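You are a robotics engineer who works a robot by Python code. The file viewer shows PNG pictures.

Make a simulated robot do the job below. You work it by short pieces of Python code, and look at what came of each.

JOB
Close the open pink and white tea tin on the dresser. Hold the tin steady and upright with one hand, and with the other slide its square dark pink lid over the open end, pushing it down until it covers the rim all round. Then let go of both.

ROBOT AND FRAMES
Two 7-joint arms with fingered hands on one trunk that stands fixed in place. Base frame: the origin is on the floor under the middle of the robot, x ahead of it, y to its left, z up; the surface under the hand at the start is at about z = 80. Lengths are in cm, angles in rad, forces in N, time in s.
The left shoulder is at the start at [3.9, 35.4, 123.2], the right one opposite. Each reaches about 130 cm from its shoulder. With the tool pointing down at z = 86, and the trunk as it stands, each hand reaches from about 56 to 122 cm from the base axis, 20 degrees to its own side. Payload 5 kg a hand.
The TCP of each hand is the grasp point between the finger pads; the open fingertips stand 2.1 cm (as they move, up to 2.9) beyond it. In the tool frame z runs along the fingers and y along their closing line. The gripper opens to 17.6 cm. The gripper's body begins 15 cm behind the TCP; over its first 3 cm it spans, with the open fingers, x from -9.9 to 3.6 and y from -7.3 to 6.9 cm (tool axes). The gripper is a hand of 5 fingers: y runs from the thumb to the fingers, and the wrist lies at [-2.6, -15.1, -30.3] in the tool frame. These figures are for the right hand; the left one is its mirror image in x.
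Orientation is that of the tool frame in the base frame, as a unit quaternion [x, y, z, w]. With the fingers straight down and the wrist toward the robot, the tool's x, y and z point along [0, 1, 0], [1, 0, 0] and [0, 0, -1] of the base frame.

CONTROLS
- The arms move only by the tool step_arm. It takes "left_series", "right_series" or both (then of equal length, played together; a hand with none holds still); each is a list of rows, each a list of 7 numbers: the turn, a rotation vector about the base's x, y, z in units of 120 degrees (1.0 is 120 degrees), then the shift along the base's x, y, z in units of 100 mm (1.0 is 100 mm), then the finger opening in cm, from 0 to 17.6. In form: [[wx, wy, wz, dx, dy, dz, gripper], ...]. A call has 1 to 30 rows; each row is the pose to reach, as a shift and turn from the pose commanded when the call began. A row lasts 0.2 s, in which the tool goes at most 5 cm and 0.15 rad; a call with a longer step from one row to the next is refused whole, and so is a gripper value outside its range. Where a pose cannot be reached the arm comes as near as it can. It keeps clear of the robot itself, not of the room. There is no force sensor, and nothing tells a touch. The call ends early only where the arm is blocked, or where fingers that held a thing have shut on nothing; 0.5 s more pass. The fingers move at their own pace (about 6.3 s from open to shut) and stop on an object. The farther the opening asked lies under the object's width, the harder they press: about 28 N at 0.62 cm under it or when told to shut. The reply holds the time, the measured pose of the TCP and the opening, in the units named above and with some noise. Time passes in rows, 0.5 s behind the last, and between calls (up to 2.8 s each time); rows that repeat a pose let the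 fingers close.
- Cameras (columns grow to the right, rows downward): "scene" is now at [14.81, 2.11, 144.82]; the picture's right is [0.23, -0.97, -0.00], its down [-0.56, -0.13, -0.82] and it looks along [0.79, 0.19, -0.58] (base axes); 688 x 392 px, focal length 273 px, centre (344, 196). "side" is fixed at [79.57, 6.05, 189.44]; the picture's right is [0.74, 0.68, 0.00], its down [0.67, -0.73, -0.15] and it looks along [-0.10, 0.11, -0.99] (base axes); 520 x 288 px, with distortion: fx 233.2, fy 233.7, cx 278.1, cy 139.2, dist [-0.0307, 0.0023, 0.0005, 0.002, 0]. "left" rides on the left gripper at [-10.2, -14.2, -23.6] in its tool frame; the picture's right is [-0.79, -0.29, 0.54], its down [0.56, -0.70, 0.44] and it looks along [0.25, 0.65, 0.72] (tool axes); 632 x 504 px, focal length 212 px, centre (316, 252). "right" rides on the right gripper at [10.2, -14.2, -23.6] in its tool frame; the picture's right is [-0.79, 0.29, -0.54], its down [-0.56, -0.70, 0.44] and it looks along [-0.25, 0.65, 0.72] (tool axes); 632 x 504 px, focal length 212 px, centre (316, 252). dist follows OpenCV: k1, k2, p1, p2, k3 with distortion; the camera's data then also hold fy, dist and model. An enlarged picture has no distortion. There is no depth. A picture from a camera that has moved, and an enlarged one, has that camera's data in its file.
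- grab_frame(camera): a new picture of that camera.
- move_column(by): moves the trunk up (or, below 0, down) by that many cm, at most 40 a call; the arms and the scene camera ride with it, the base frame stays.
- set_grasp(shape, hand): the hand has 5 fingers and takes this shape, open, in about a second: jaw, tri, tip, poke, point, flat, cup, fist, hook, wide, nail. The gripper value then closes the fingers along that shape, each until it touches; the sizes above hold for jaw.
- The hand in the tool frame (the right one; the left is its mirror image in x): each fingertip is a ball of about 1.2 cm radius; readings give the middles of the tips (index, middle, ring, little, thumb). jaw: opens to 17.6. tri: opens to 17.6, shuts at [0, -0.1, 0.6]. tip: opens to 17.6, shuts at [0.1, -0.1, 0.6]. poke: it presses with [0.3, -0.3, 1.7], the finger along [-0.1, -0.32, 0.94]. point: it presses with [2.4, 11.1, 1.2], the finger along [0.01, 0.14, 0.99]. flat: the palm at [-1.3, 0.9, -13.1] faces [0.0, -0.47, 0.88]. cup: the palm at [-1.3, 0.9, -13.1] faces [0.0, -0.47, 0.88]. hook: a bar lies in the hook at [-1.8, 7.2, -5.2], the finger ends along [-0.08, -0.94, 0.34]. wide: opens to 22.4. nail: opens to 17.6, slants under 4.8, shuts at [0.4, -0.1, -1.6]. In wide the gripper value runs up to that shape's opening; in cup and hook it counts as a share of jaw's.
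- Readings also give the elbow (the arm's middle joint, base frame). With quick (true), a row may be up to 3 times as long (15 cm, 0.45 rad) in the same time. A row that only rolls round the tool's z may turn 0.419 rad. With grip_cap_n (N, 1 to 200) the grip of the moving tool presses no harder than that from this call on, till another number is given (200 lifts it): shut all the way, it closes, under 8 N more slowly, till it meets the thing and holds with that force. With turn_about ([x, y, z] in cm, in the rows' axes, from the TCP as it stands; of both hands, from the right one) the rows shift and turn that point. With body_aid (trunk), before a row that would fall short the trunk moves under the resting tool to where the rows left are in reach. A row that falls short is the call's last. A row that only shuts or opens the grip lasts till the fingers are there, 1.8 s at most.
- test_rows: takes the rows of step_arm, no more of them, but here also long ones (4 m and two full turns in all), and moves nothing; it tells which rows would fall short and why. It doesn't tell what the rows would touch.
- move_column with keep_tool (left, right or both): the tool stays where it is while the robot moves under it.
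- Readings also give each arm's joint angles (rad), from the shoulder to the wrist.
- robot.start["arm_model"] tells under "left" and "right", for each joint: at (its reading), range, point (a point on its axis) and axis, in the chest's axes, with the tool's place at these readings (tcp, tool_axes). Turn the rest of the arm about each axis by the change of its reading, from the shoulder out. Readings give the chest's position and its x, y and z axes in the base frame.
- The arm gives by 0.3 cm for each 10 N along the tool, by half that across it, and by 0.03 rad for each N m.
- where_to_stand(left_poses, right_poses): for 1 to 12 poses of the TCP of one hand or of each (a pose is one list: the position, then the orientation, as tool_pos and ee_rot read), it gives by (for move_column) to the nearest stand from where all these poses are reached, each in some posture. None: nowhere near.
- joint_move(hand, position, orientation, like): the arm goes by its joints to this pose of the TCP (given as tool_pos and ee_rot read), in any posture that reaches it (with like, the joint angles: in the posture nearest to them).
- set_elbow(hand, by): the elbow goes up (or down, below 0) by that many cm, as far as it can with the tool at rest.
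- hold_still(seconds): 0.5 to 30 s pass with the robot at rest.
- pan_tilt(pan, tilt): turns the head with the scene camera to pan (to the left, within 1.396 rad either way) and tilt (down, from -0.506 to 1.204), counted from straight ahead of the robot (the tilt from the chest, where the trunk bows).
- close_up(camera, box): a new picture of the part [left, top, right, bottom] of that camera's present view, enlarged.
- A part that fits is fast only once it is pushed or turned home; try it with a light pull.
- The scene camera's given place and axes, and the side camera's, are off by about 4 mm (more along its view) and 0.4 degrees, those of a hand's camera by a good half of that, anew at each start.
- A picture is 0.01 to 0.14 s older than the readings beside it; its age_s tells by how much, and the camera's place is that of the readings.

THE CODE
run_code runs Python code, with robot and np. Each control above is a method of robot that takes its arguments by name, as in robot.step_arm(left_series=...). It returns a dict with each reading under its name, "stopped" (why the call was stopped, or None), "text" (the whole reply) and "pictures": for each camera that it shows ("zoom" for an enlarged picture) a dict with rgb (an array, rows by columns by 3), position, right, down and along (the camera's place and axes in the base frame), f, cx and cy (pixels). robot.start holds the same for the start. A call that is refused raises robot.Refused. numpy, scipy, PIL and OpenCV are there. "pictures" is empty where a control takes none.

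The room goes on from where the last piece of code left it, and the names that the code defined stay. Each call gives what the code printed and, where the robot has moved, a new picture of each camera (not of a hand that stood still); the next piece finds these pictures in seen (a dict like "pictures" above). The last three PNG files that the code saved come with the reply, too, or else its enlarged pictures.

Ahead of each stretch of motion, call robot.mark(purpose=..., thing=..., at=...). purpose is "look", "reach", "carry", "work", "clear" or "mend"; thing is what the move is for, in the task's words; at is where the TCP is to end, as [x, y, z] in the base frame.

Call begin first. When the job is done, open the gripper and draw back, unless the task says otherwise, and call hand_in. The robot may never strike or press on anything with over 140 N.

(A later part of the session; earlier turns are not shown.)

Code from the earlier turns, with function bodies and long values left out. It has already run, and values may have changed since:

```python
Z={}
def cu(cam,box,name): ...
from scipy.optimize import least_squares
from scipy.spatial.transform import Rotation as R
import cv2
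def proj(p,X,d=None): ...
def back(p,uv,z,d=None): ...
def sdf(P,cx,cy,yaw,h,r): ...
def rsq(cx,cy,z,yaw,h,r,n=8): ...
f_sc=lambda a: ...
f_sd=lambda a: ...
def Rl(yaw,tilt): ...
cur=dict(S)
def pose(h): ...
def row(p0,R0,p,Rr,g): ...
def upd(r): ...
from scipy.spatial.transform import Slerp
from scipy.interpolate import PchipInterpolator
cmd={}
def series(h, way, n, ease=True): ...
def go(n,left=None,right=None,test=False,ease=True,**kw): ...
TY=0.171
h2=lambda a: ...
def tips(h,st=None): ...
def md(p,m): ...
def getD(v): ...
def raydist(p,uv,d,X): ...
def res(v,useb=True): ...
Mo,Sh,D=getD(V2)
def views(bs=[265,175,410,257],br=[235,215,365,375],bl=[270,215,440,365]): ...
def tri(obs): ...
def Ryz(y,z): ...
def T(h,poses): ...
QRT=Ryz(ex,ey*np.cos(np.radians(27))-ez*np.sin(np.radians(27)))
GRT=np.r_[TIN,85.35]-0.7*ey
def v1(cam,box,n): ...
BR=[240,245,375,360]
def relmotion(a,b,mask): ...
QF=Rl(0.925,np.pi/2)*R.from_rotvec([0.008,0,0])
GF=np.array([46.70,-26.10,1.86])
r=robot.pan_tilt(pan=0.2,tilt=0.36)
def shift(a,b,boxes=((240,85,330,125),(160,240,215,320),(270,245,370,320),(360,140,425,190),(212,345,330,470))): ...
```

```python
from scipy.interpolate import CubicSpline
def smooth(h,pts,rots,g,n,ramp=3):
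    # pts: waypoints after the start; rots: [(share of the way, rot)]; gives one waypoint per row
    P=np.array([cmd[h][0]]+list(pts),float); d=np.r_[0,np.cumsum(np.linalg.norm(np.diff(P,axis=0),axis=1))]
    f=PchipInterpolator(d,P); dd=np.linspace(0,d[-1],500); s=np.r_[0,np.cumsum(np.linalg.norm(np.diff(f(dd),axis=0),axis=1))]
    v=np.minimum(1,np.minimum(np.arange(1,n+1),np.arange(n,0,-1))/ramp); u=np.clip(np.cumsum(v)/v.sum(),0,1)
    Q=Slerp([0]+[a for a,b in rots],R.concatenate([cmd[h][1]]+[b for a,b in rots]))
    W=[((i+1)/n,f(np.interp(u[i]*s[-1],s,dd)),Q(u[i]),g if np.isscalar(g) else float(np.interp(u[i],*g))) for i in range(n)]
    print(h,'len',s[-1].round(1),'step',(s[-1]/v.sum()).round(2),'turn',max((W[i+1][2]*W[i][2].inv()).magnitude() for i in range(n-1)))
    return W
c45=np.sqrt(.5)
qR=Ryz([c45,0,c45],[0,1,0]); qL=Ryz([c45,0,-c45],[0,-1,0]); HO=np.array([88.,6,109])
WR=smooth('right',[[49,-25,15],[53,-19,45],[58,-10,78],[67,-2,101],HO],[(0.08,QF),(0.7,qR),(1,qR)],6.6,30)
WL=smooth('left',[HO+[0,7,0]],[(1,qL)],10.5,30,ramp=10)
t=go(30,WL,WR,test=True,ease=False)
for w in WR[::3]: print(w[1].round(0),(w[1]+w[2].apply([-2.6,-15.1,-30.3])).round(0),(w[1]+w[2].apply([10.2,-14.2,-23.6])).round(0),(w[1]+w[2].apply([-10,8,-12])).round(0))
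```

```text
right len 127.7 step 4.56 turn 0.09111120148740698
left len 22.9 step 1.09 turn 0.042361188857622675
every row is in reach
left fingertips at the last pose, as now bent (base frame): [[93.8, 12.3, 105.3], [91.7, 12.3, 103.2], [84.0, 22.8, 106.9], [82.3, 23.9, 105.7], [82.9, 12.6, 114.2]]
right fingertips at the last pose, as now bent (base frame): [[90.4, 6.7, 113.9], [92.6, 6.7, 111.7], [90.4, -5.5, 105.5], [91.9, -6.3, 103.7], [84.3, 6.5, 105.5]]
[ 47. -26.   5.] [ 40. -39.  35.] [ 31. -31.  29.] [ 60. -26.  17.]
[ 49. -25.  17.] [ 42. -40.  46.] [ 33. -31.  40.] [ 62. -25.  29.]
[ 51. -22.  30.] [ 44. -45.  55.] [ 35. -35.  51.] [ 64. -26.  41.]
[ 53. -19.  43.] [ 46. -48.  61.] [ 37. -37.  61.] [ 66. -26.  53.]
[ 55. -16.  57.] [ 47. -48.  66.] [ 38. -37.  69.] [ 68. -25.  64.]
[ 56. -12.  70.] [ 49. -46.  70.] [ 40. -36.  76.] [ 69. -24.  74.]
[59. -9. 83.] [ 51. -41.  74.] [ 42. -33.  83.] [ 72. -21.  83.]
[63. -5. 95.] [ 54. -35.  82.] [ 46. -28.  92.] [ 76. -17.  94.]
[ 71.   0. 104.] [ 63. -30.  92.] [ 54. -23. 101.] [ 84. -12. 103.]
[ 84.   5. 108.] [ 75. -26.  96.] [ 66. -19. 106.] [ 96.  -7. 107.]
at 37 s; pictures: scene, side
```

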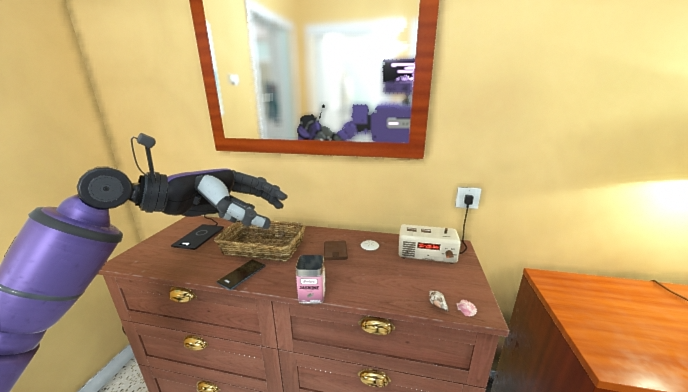

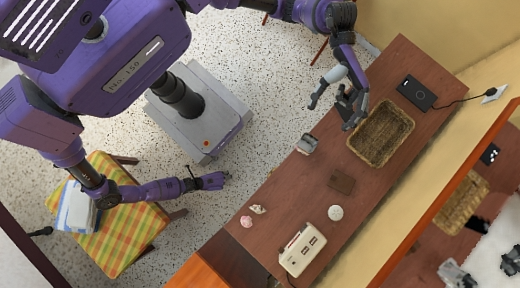

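```python
robot.mark(purpose='mend',thing='dark pink lid, up from the floor to pass it to the left hand',at=HO.tolist())
WR=smooth('right',[[49,-25,15],[52,-18,45],[56,-9,78],[66,-2,101],HO],[(0.08,QF),(0.72,qR),(1,qR)],6.6,30)
if 'every row is in reach' in go(30,WL,WR,test=True,ease=False): r=go(30,WL,WR,ease=False)
v1('right',BR,'h1r'); v1('left',[270,225,405,345],'h1l'); v1('side',[270,135,370,195],'h1s')
```

```text
right len 128.7 step 4.6 turn 0.08826397644092562
every row is in reach
left fingertips at the last pose, as now bent (base frame): [[93.8, 12.3, 105.3], [91.7, 12.3, 103.2], [84.0, 22.8, 106.9], [82.3, 23.9, 105.7], [82.9, 12.6, 114.2]]
right fingertips at the last pose, as now bent (base frame): [[90.4, 6.7, 113.9], [92.6, 6.7, 111.7], [90.4, -5.5, 105.5], [91.9, -6.3, 103.7], [84.3, 6.5, 105.5]]
clock: 44.0
left_tool_pos: [88.04, 12.97, 109.16]
left_ee_rot: [0.269, 0.655, -0.653, 0.268]
left_opening: 10.5
left_shape: tri
left_fingertips: [[-1.48, 6.51, 0.63], [1.51, 6.46, 0.68], [4.28, -1.18, -9.72], [6.29, -1.39, -10.79], [-0.03, -6.67, 0.55]]
left_joint angles: [1.023, 0.426, -0.264, 1.7, 1.323, -1.4, 1.824]
left_elbow: [43.17, 54.93, 86.67]
right_tool_pos: [88.09, 6.15, 109.18]
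right_ee_rot: [0.272, 0.653, 0.653, -0.27]
right_opening: 7.72
right_shape: tri
right_fingertips: [[1.59, 5.07, 0.67], [-1.45, 5.1, 0.75], [-4.45, -0.71, -11.56], [-6.54, -1.07, -12.37], [-0.02, -5.21, 0.5]]
right_joint angles: [1.461, 0.574, -1.506, 1.525, 1.131, 0.545, 1.138]
right_elbow: [48.31, -59.4, 102.24]
left joints allow a turn about the tool's z of: [2.967, -1.745]
right joints allow a turn about the tool's z of: [0.349, -1.571]
trunk travel left (down, up): [-29.2, 50.9]
chest position: [5.28, 0.01, 113.29]
chest axes: [[0.9878, 0.0001, -0.1558], [-0.0001, 1.0, 0.0001], [0.1558, -0.0001, 0.9878]]
head pan, tilt: [0.199, 0.361]
left err [ 0.04 -0.03  0.16] [ 0.0032  0.0063 -0.0002]
right err [0.09 0.15 0.18] [-0.0011  0.0014 -0.0026]
stopped None
at 44 s; pictures: scene, right, left, side, h1r.png, h1l.png, h1s.png
```

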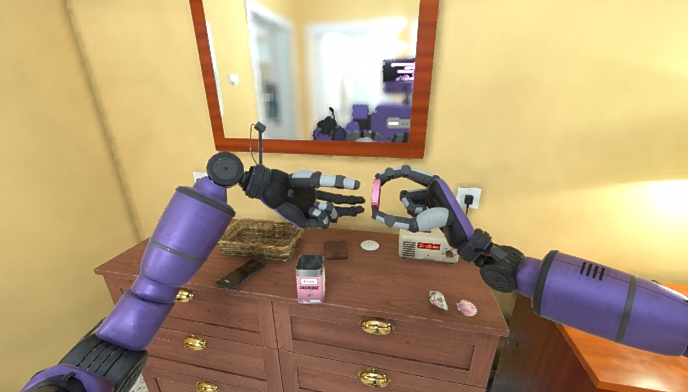

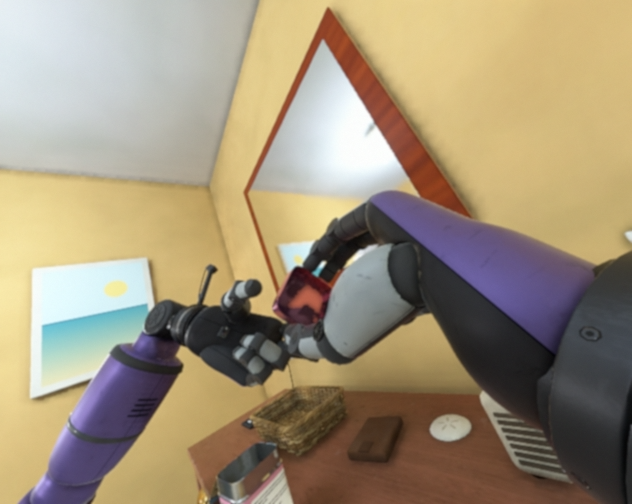

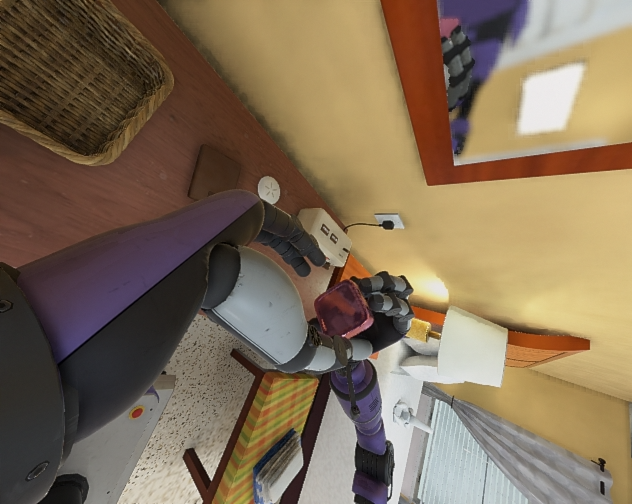

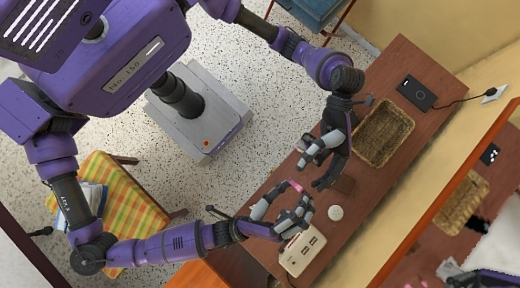

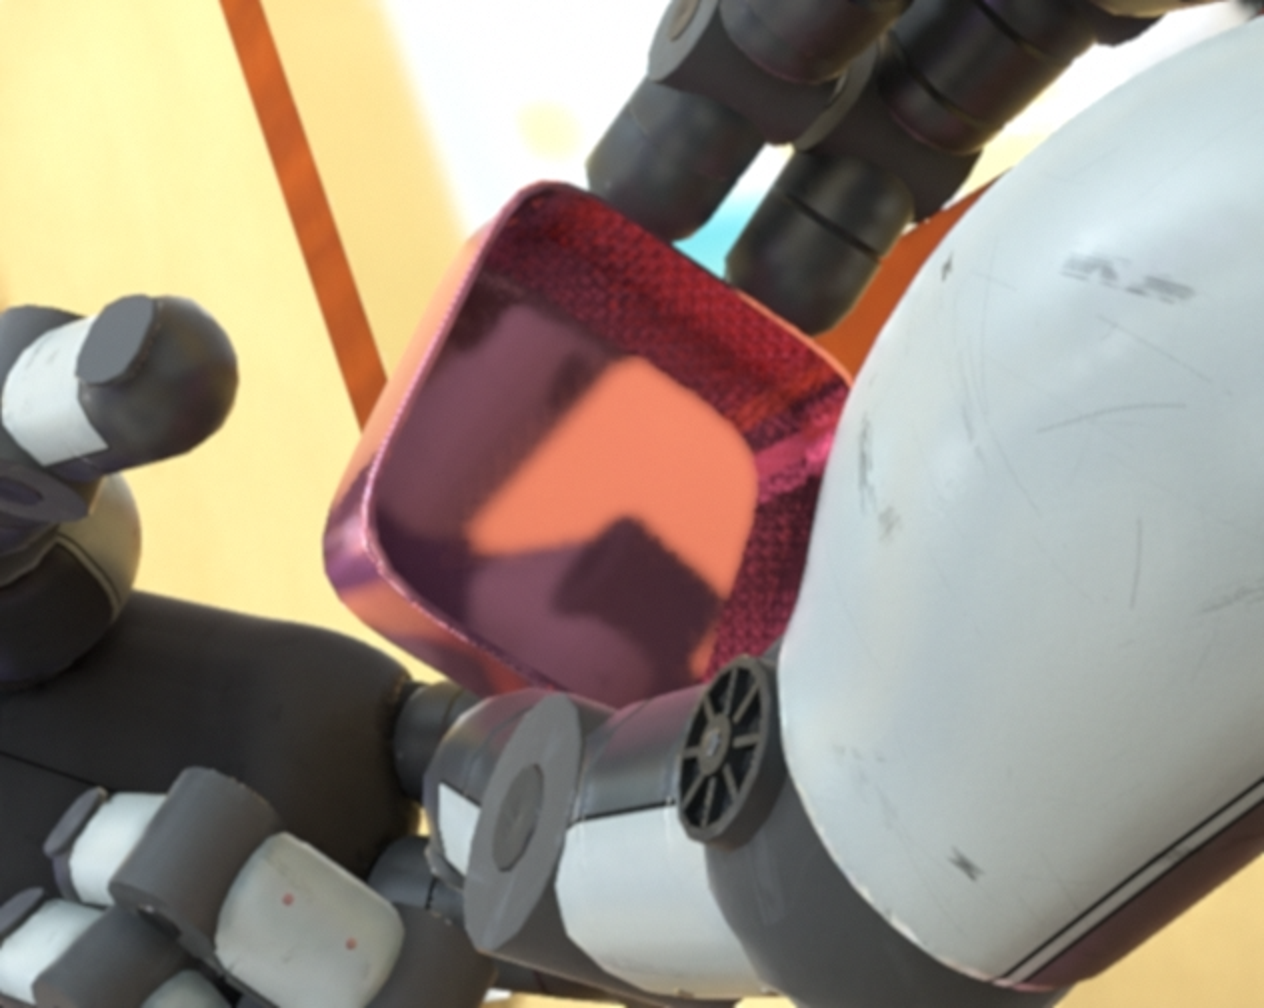

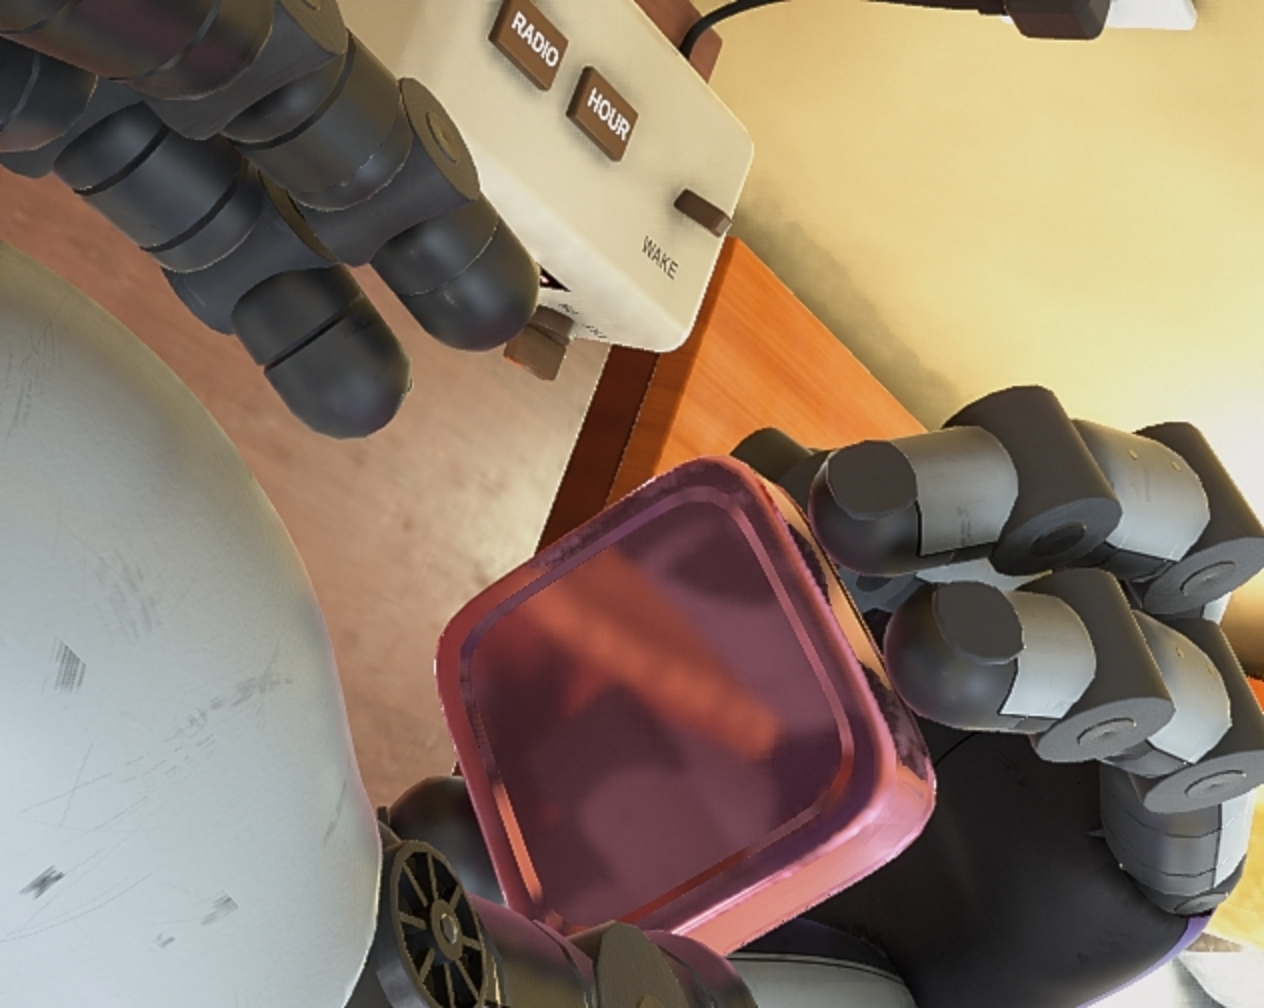

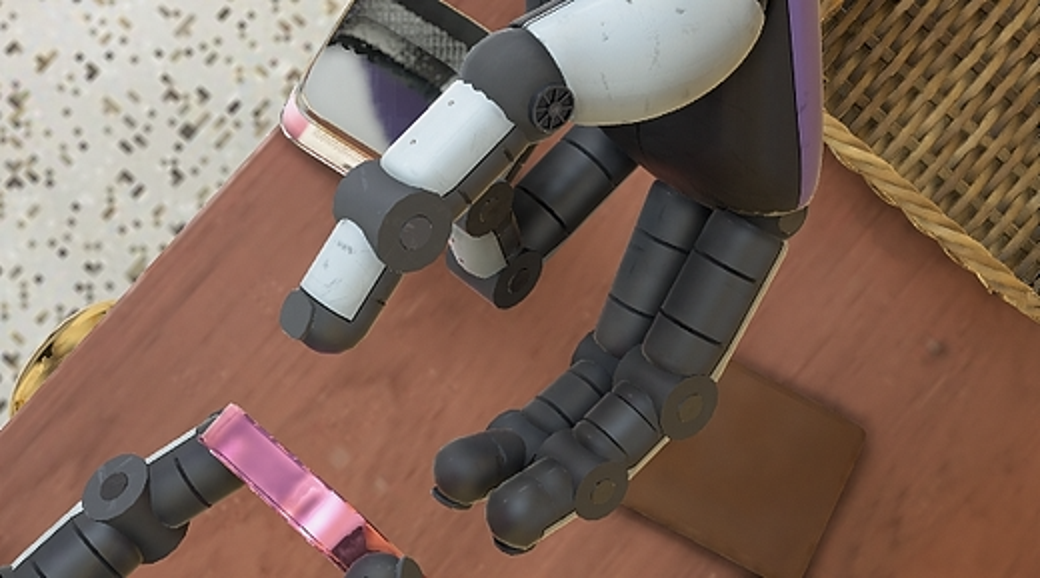

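```python
v1('scene',[312,165,427,230],'h1c'); v1('side',[262,155,349,203],'h1s')
```

```text
at 44 s; pictures: h1c.png, h1s.png
```

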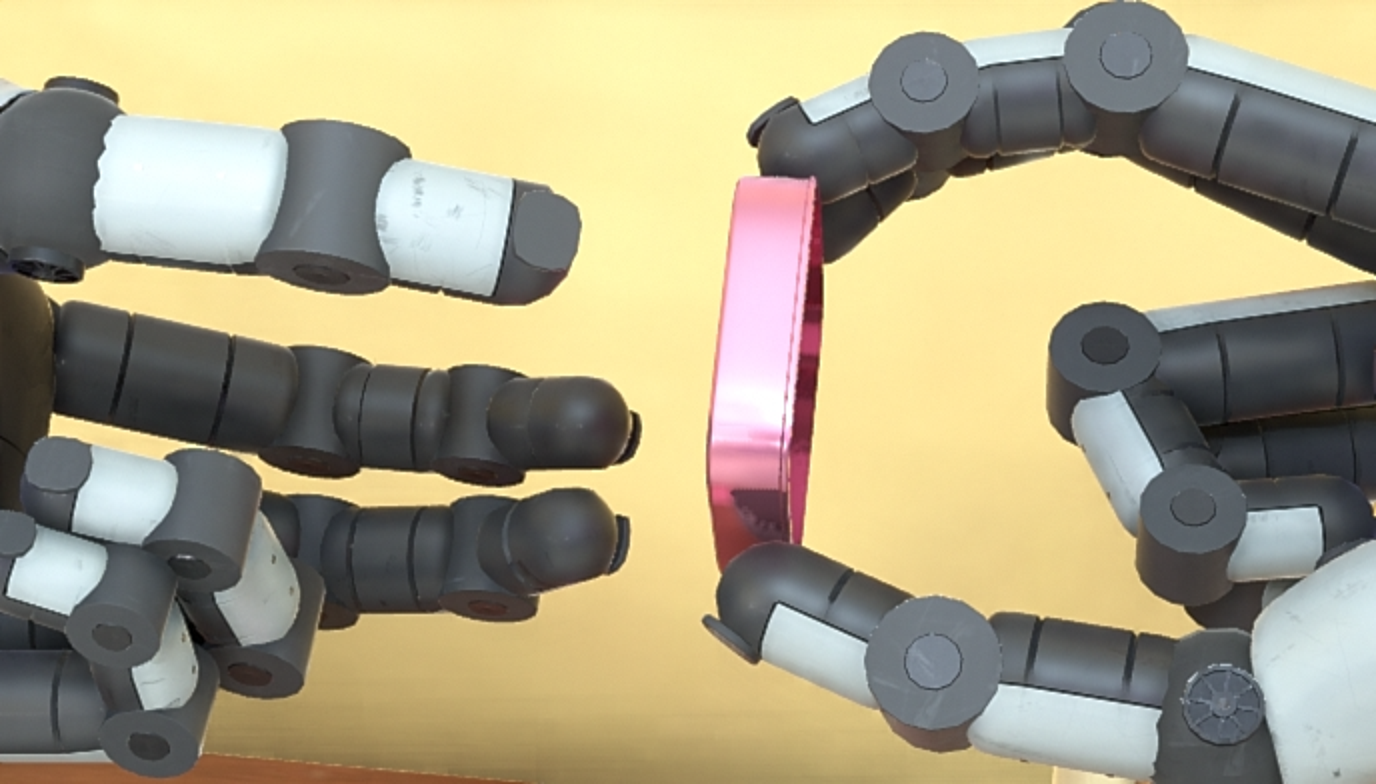

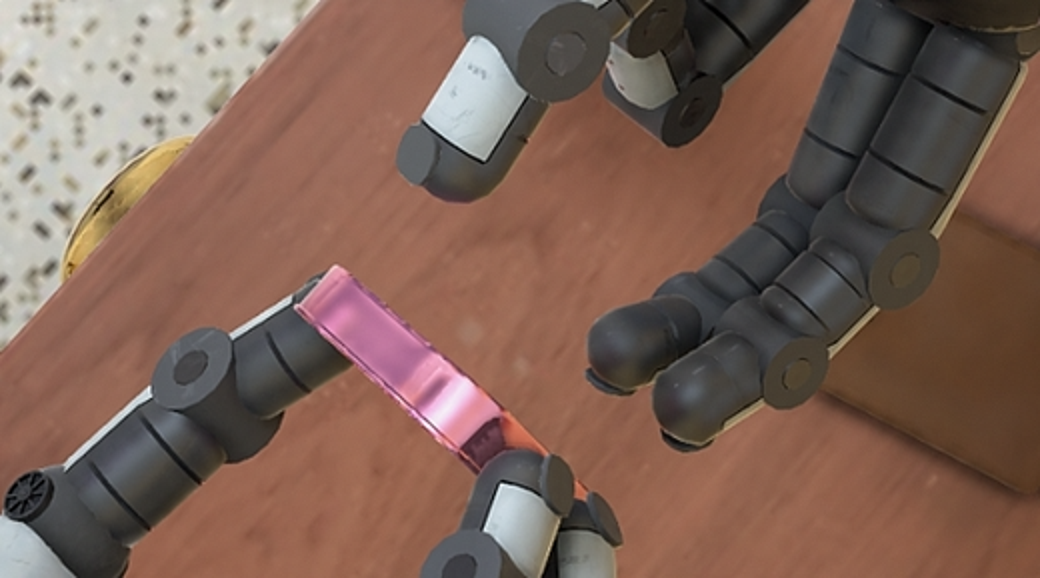

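```python
from scipy.spatial import ConvexHull
def polyd(u,P):
    # signed distance of pixels u to the convex hull of P (outside positive)
    E=ConvexHull(P).equations
    return (u@E[:,:2].T+E[:,2]).max(1)
def lidmodel(H=1.76,hw=3.81,rho=0.18,hb=3.86,rc=1.45):
    # lid frame: origin in the middle of the open edge, z toward the top
    ring=rsq(0,0,0.03,0,hb,rc+hb-hw)
    A=[ring]+[rsq(0,0,H-rho+rho*np.sin(a),0,hw-rho+rho*np.cos(a),rc-rho+rho*np.cos(a)) for a in (0,.5,1.05,1.57)]
    return ring,np.vstack(A)
def cmscale(p,X): return ((X-p['position'])@p['along'])/p['f']
sil={'h1r':h2([(548,180),(585,191),(660,237),(750,295),(820,345),(505,210),(460,255),(410,345),(360,445),(325,535),(335,595),(400,647),(470,690)]),
'h1l':h2([(720,455),(680,466),(600,511),(510,571),(455,616),(435,665),(450,740),(480,830),(500,890),(780,488),(850,600),(920,735),(936,790),(915,840),(850,885),(750,943)]),
'h1c':h2([(738,182),(728,260),(716,360),(707,460),(714,540),(775,177),(815,180),(823,270),(817,380),(808,480),(803,530)]),
'h1s':h2([(335,265),(375,297),(430,346),(480,388),(540,443),(296,310),(330,345),(400,402),(465,462),(315,286)])}
ringo={'h1r':h2([(480,250),(430,360),(385,455),(367,510),(380,570),(430,617),(520,671)]),'h1c':h2([(812,200),(801,300),(790,400),(786,470),(790,520)])}
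TR,TL=tips('right'),tips('left')
ballo=[('h1r','L',TL[4],h2([(200,305),(228,337),(238,380),(222,425),(190,450)]),1.3),
('h1l','L',TL[0],h2([(538,290),(520,330),(480,351),(440,342)]),1.2),('h1l','L',TL[1],h2([(410,375),(395,415),(355,438),(315,432)]),1.2),
('h1l','R',TR[0],h2([(886,650),(895,690),(925,717),(900,605)]),1.2),('h1l','R',TR[1],h2([(808,510),(820,545),(850,570)]),1.2),('h1l','R',TR[4],h2([(395,800),(420,781),(450,777)]),1.3),
('h1c','L',TL[0],h2([(590,377),(620,392),(630,420),(618,455),(590,468)]),1.2),('h1c','L',TL[1],h2([(575,489),(605,502),(618,535),(600,572)]),1.2),('h1c','L',TL[4],h2([(520,304),(555,290)]),1.3),
('h1c','R',TR[4],h2([(718,595),(735,558),(775,542)]),1.3),('h1c','R',TR[0],h2([(758,155),(762,135)]),1.2),
('h1s','L',TL[0],h2([(653,400),(662,372),(665,430)]),1.2),('h1s','L',TL[1],h2([(587,350),(597,322)]),1.2),('h1s','L',TL[4],h2([(440,198),(465,203),(492,191)]),1.3)]
mnt={'h1c':0,'h1s':1,'h1l':2,'h1r':3}
pL,rL=pose('left'); pR,rR=pose('right')
def resH(v):
    c=pR+v[:3]; Q=R.from_rotvec(v[3:6])*rR; ring,A=lidmodel(v[6],v[7],v[8],v[9])
    dm=v[10:34].reshape(4,6); eR=v[34:40]; o=[]; Dd={}
    for n,i in mnt.items():
        d=md(Z[n],Mo[i]+dm[i])
        if i==3: d=d+eR; d[:3]+=np.cross(eR[3:],Z[n]['position']-pR)
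        Dd[n]=d
    for n,u in sil.items(): o+=list(polyd(u,proj(Z[n],c+Q.apply(A),Dd[n]))*cmscale(Z[n],c)/0.03)
    for n,u in ringo.items(): o+=list(polyd(u,proj(Z[n],c+Q.apply(ring),Dd[n]))*cmscale(Z[n],c)/0.06)
    for n,hh,X,u,rad in ballo:
        if hh=='R': X=X+eR[:3]
        o+=list((raydist(Z[n],u,Dd[n],X)-rad)/0.12)
    for i in range(4): o+=list(dm[i,:3]/(0.3 if i<2 else 0.12))+list(dm[i,3:]/0.003)
    o+=list(eR[:3]/0.12)+list(eR[3:]/0.004)+[(v[7]-3.81)/.03,(v[8]-.2)/.1,(v[9]-3.86)/.03]
    return np.array(o)
s=least_squares(resH,np.r_[0,0.3,0,0,0,0,1.76,3.81,0.2,3.86,np.zeros(30)],diff_step=None,x_scale='jac'); v=s.x
print(v[:10].round(3),np.sqrt(np.mean(s.fun**2))); print(v[10:].reshape(-1,6).round(4))
LP=tuple(v[6:10]); Mo2=Mo+v[10:34].reshape(4,6)
cL=pR+v[:3]; QLid=R.from_rotvec(v[3:6])*rR
print('lid open-edge centre',cL,'in left tool',rL.inv().apply(cL-pL),'\n',(rL.inv()*QLid).as_matrix().round(3))
```

```text
[-0.241  0.241  0.114  0.004  0.013  0.007  1.777  3.835  0.127  3.879] 0.710118334329835
[[ 2.345e-01 -1.552e-01 -1.314e-01 -2.000e-04 -7.000e-04 -2.200e-03]
 [-1.192e-01  1.942e-01 -1.730e-02 -1.000e-04  9.000e-04  5.400e-03]
 [ 1.593e-01 -3.050e-02  1.178e-01  9.000e-04  2.500e-03 -2.000e-03]
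 [ 4.060e-02 -9.700e-03  6.470e-02  1.000e-04 -3.000e-04  1.000e-04]
 [-3.310e-02 -2.500e-02  8.800e-03  0.000e+00 -2.000e-04  2.100e-03]]
lid open-edge centre [ 87.84924227   6.39103483 109.29436107] in left tool [ 0.02564051 -0.243322    6.57855311] 
 [[-0.008 -1.     0.003]
 [-1.     0.008 -0.002]
 [ 0.002 -0.003 -1.   ]]
at 44 s; pictures: none, as the robot has not moved
```

```python
HL=cmd['left'][0]+qL.apply([0.03,-0.22,5.08])
robot.mark(purpose='mend',thing='dark pink lid, taken over by the left hand from its top side',at=HL.tolist())
r=go(13,[(0.2,HL+qL.apply([0,0,-2.2]),qL,10.5),(0.46,HL,qL,9.4),(0.85,HL,qL,6.6),(1,HL,qL,6.6)],None,ease=False,grip_cap_n=8)
v1('right',BR,'h2r'); v1('scene',[312,165,427,230],'h2c'); v1('side',[262,155,349,203],'h2s')
```

```text
clock: 48.1
left_tool_pos: [87.64, 7.94, 109.24]
left_ee_rot: [0.269, 0.655, -0.653, 0.268]
left_opening: 7.82
left_shape: tri
left_fingertips: [[-1.59, 5.21, 0.73], [1.59, 5.15, 0.69], [4.41, -0.86, -11.38], [6.48, -1.03, -12.26], [-0.03, -5.23, 0.52]]
left_joint angles: [1.037, 0.374, -0.312, 1.719, 1.258, -1.375, 1.88]
left_elbow: [44.22, 52.06, 86.73]
right_tool_pos: [88.13, 6.17, 109.18]
right_ee_rot: [0.272, 0.653, 0.653, -0.27]
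right_opening: 7.73
right_shape: tri
right_fingertips: [[1.6, 5.19, 0.79], [-1.45, 5.1, 0.75], [-4.45, -0.71, -11.56], [-6.53, -0.99, -12.39], [-0.02, -5.21, 0.5]]
right_joint angles: [1.461, 0.574, -1.506, 1.524, 1.131, 0.545, 1.138]
right_elbow: [47.8, -59.64, 102.51]
left joints allow a turn about the tool's z of: [3.142, -1.92]
trunk travel left (down, up): [-29.2, 50.9]
chest position: [5.28, 0.02, 113.29]
chest axes: [[0.9878, 0.0, -0.1559], [0.0, 1.0, 0.0], [0.1559, 0.0, 0.9878]]
head pan, tilt: [0.199, 0.361]
left err [-0.18  0.02  0.11] [ 0.0032  0.0063 -0.0002]
right err [0.13 0.17 0.18] [-0.0011  0.0014 -0.0026]
stopped None
at 48 s; pictures: scene, left, side, h2r.png, h2c.png, h2s.png
```

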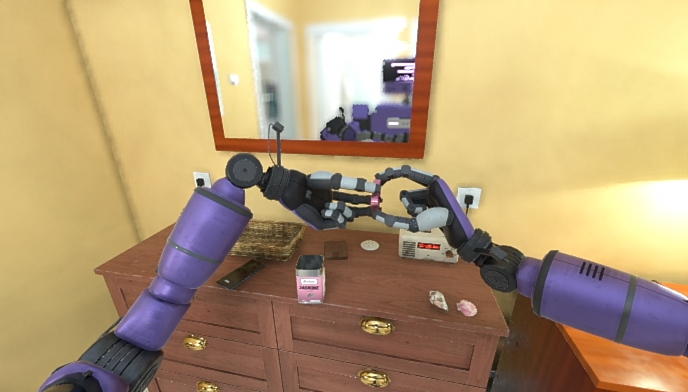

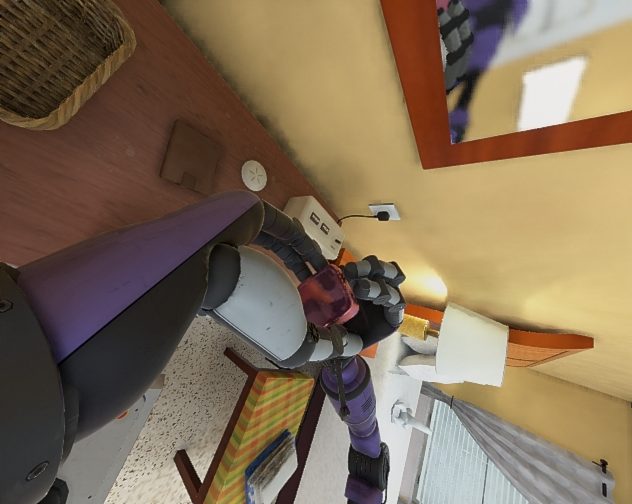

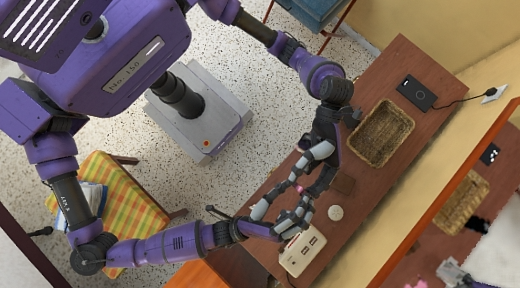

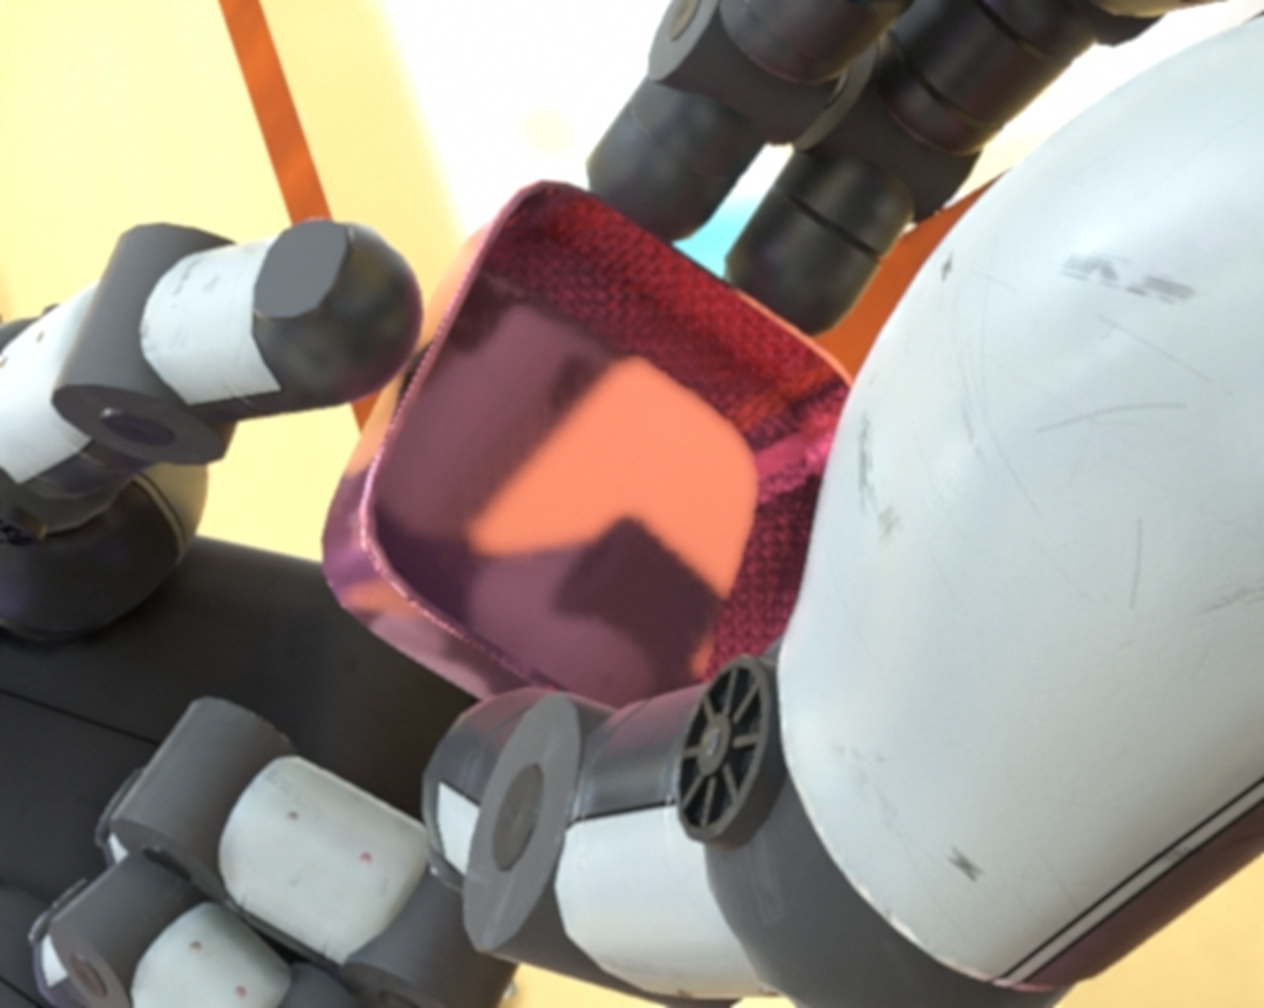

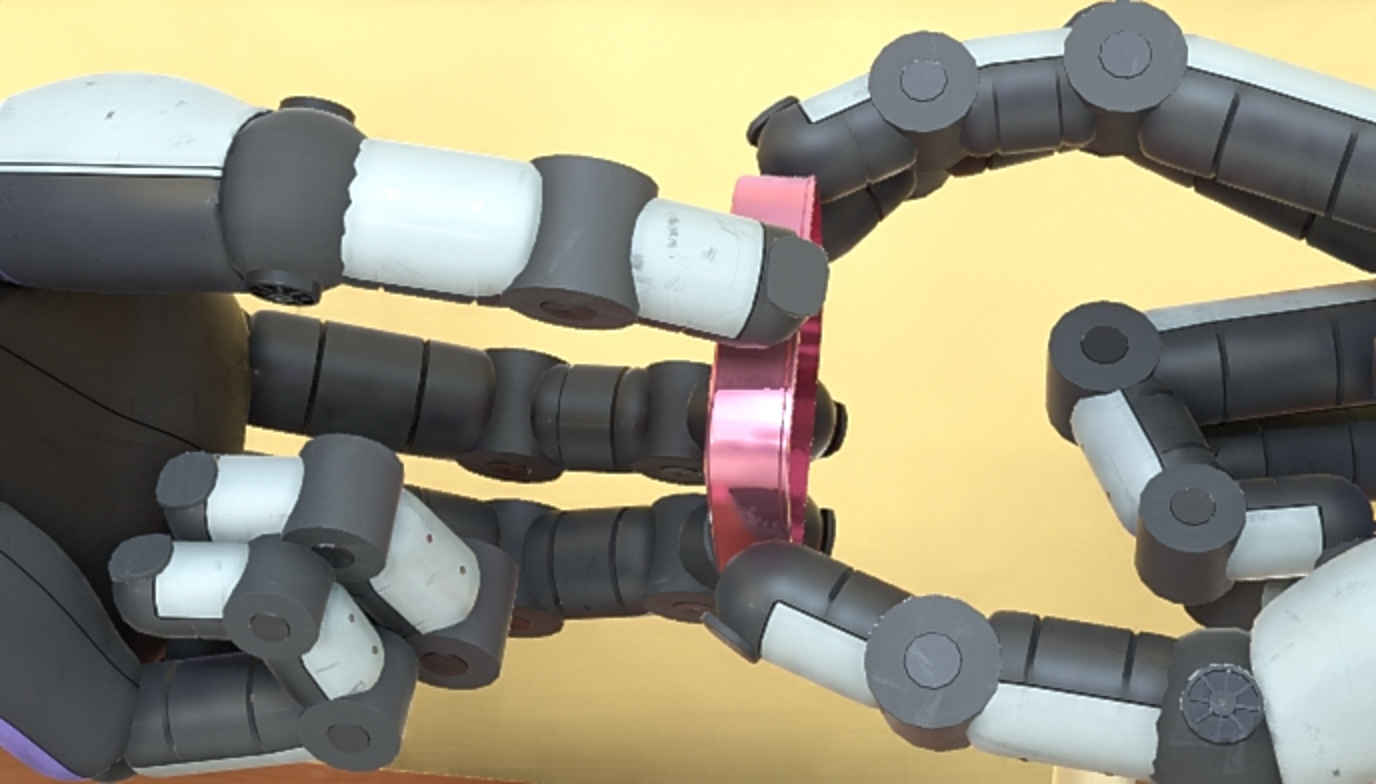

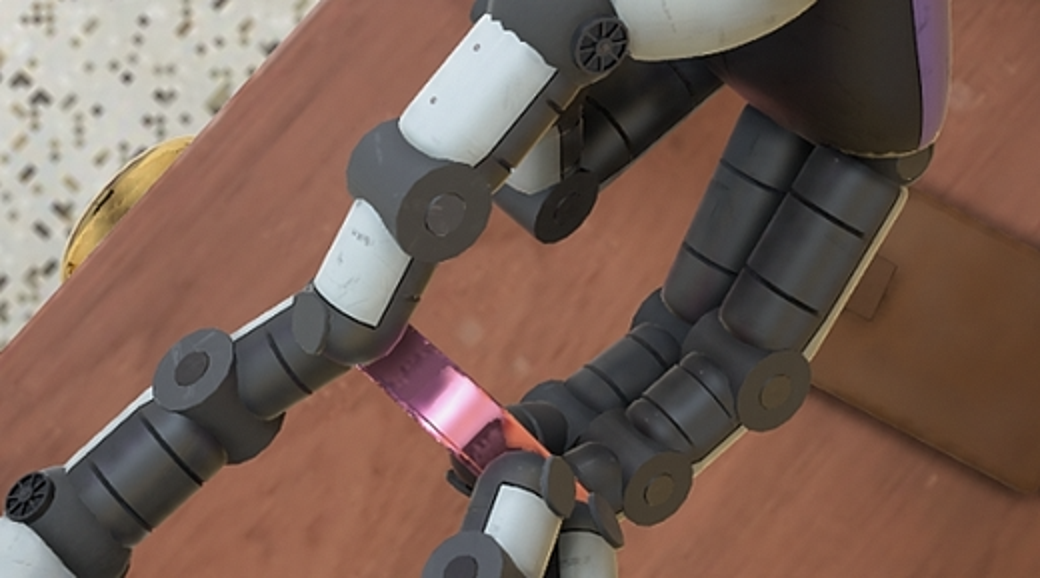

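```python
r=go(2,[(1,HL,qL,6.6)],None,ease=False,grip_cap_n=12)
v1('right',BR,'h3r'); shift('h2r','h3r',((240,85,330,125),(160,240,215,320),(270,245,370,320),(110,100,205,205)))
BL=[257,245,392,360]
v1('left',BL,'h3l')
```

```text
clock: 48.7
left_tool_pos: [87.64, 7.95, 109.22]
left_ee_rot: [0.269, 0.655, -0.653, 0.268]
left_opening: 7.65
left_shape: tri
left_fingertips: [[-1.65, 5.26, 0.65], [1.48, 5.16, 0.67], [4.41, -0.74, -11.38], [6.48, -1.03, -12.26], [0.05, -5.15, 0.5]]
left_joint angles: [1.037, 0.372, -0.312, 1.719, 1.26, -1.375, 1.88]
left_elbow: [44.22, 52.06, 86.73]
right_tool_pos: [88.12, 6.16, 109.19]
right_ee_rot: [0.272, 0.653, 0.654, -0.269]
right_opening: 7.72
right_shape: tri
right_fingertips: [[1.5, 5.18, 0.7], [-1.45, 5.1, 0.75], [-4.39, -0.74, -11.39], [-6.53, -0.99, -12.39], [-0.02, -5.21, 0.5]]
right_joint angles: [1.461, 0.574, -1.508, 1.524, 1.129, 0.546, 1.14]
right_elbow: [47.8, -59.64, 102.51]
left joints allow a turn about the tool's z of: [3.142, -1.92]
trunk travel left (down, up): [-29.2, 50.9]
chest position: [5.28, 0.02, 113.29]
chest axes: [[0.9878, 0.0, -0.1559], [0.0, 1.0, 0.0], [0.1559, 0.0, 0.9878]]
head pan, tilt: [0.199, 0.361]
left err [-0.18  0.03  0.09] [ 0.0032  0.0063 -0.0002]
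right err [0.12 0.16 0.19] [-0.0003 -0.0005 -0.0045]
stopped None
h2r h3r [[0.4, -0.2, 1.0], [0.6, -0.1, 0.99], [-1.3, 0.8, 1.0], [0.8, 0.6, 1.0]]
at 49 s; pictures: scene, side, h3r.png, h3l.png
```

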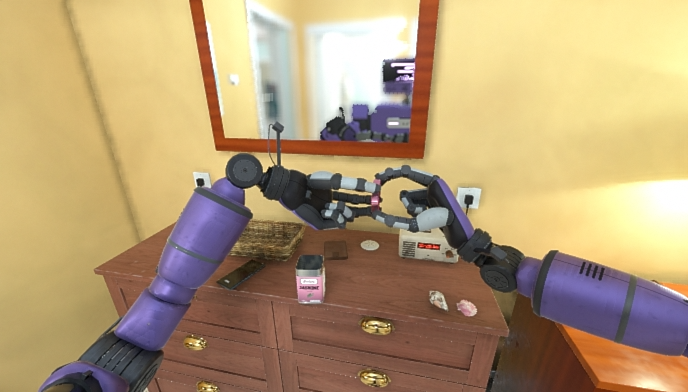

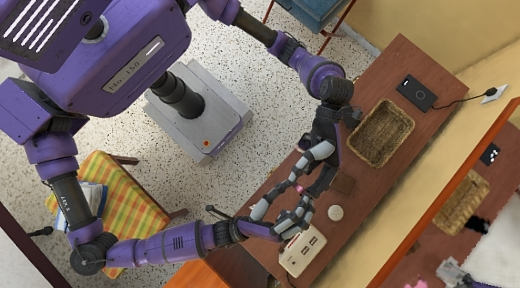

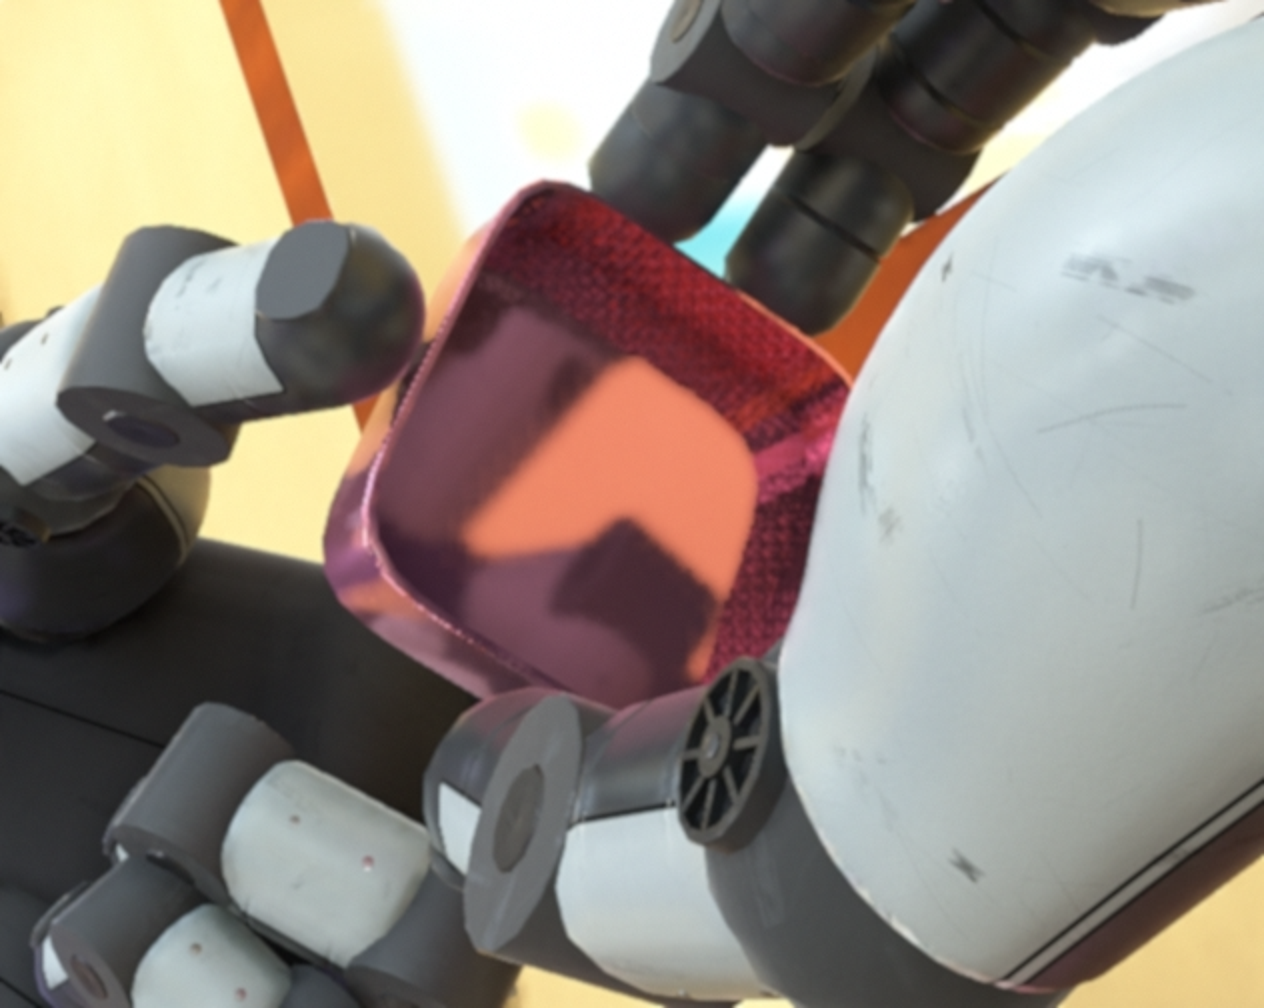

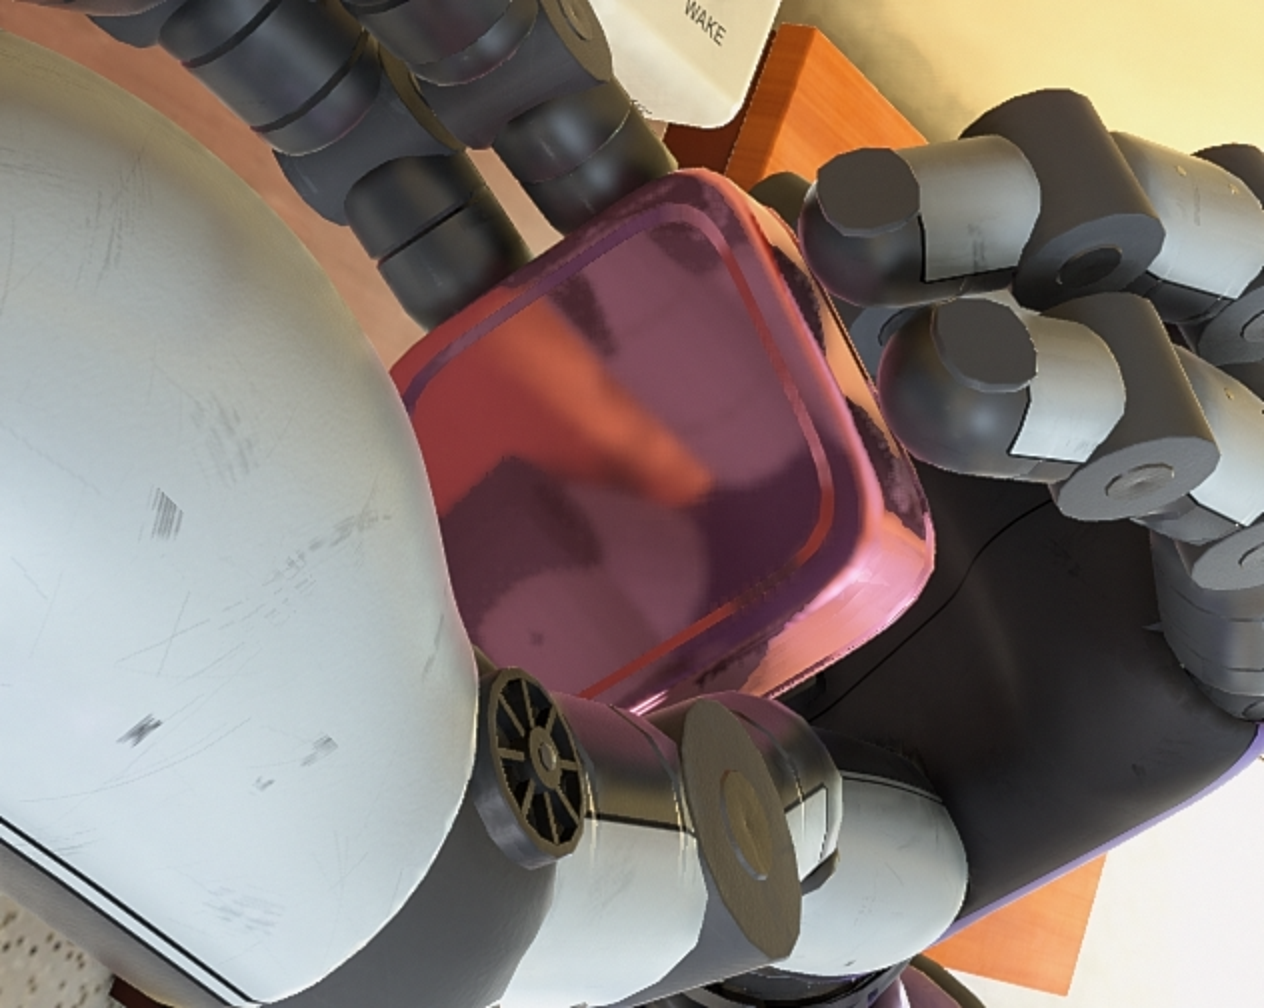

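```python
PRT=GRT-QRT.apply([0,0,9]); QLH=Rl(TY,np.pi/2); PLH=np.array([81.5,24.6,102.])
robot.mark(purpose='reach',thing='tea tin (right hand), while the left hand carries the lid',at=GRT.tolist())
sR=Slerp([0,1],R.concatenate([qR,QRT])); sL=Slerp([0,1],R.concatenate([qL,QLH]))
WR=[(0.17,HO,qR,9.6),(0.34,HO+[0,-5,0],qR,11.5),(0.62,[85,2.5,99],sR(0.62),11.5),(0.87,PRT-QRT.apply([0,0,2.5]),QRT,11.5),(1,PRT,QRT,11.5)]
WL=[(0.3,HL,qL,6.6),(0.42,HL+[-0.4,2,0],sL(0.08),6.6),(0.68,[85,16,107],sL(0.55),6.6),(0.9,PLH+[0.5,-1,0.8],sL(0.94),6.6),(1,PLH,QLH,6.6)]
if 'every row is in reach' in go(30,WL,WR,test=True,ease=False): r=go(30,WL,WR,ease=False)
v1('left',BL,'k1l'); v1('right',[205,250,340,360],'k1r'); v1('scene',[235,215,395,310],'k1c')
```

```text
every row is in reach
left fingertips at the last pose, as now bent (base frame): [[86.8, 24.0, 101.4], [86.2, 27.0, 101.4], [79.9, 28.8, 113.5], [79.3, 30.9, 114.4], [76.4, 23.8, 101.6]]
right fingertips at the last pose, as now bent (base frame): [[86.2, 18.1, 90.6], [86.3, 16.7, 87.9], [82.6, 3.8, 90.8], [82.6, 2.0, 89.4], [76.1, 15.5, 89.3]]
clock: 56.5
left_tool_pos: [81.36, 24.84, 102.24]
left_ee_rot: [0.645, 0.764, -0.002, -0.001]
left_opening: 7.64
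left_shape: tri
left_fingertips: [[-1.52, 5.23, 0.73], [1.48, 5.16, 0.67], [4.41, -0.74, -11.38], [6.48, -1.03, -12.26], [-0.13, -5.05, 0.53]]
left_joint angles: [1.67, 0.644, -1.087, 1.871, 1.007, -1.827, 1.173]
left_elbow: [47.27, 62.74, 113.15]
right_tool_pos: [81.31, 15.94, 89.54]
right_ee_rot: [0.548, 0.653, 0.337, -0.4]
right_opening: 11.38
right_shape: tri
right_fingertips: [[1.62, 6.93, 0.75], [-1.47, 6.91, 0.76], [-4.4, -1.24, -9.7], [-6.23, -1.45, -10.76], [-0.02, -7.12, 0.53]]
right_joint angles: [1.388, 0.49, -1.375, 1.714, 0.976, -0.464, 1.6]
right_elbow: [49.12, -55.54, 99.11]
left joints allow a turn about the tool's z of: [2.618, -2.269]
right joints allow a turn about the tool's z of: [2.618, -2.094]
trunk travel left (down, up): [-29.2, 50.9]
chest position: [5.18, 0.02, 113.38]
chest axes: [[0.9879, 0.0, -0.155], [0.0, 1.0, -0.0001], [0.155, 0.0001, 0.9879]]
head pan, tilt: [0.199, 0.361]
left err [-0.14  0.24  0.24] [-0.0018  0.0041 -0.0025]
right err [-0.   -0.02  0.1 ] [ 0.0014 -0.0015  0.0024]
stopped None
at 57 s; pictures: scene, right, left, side, k1l.png, k1r.png, k1c.png
```

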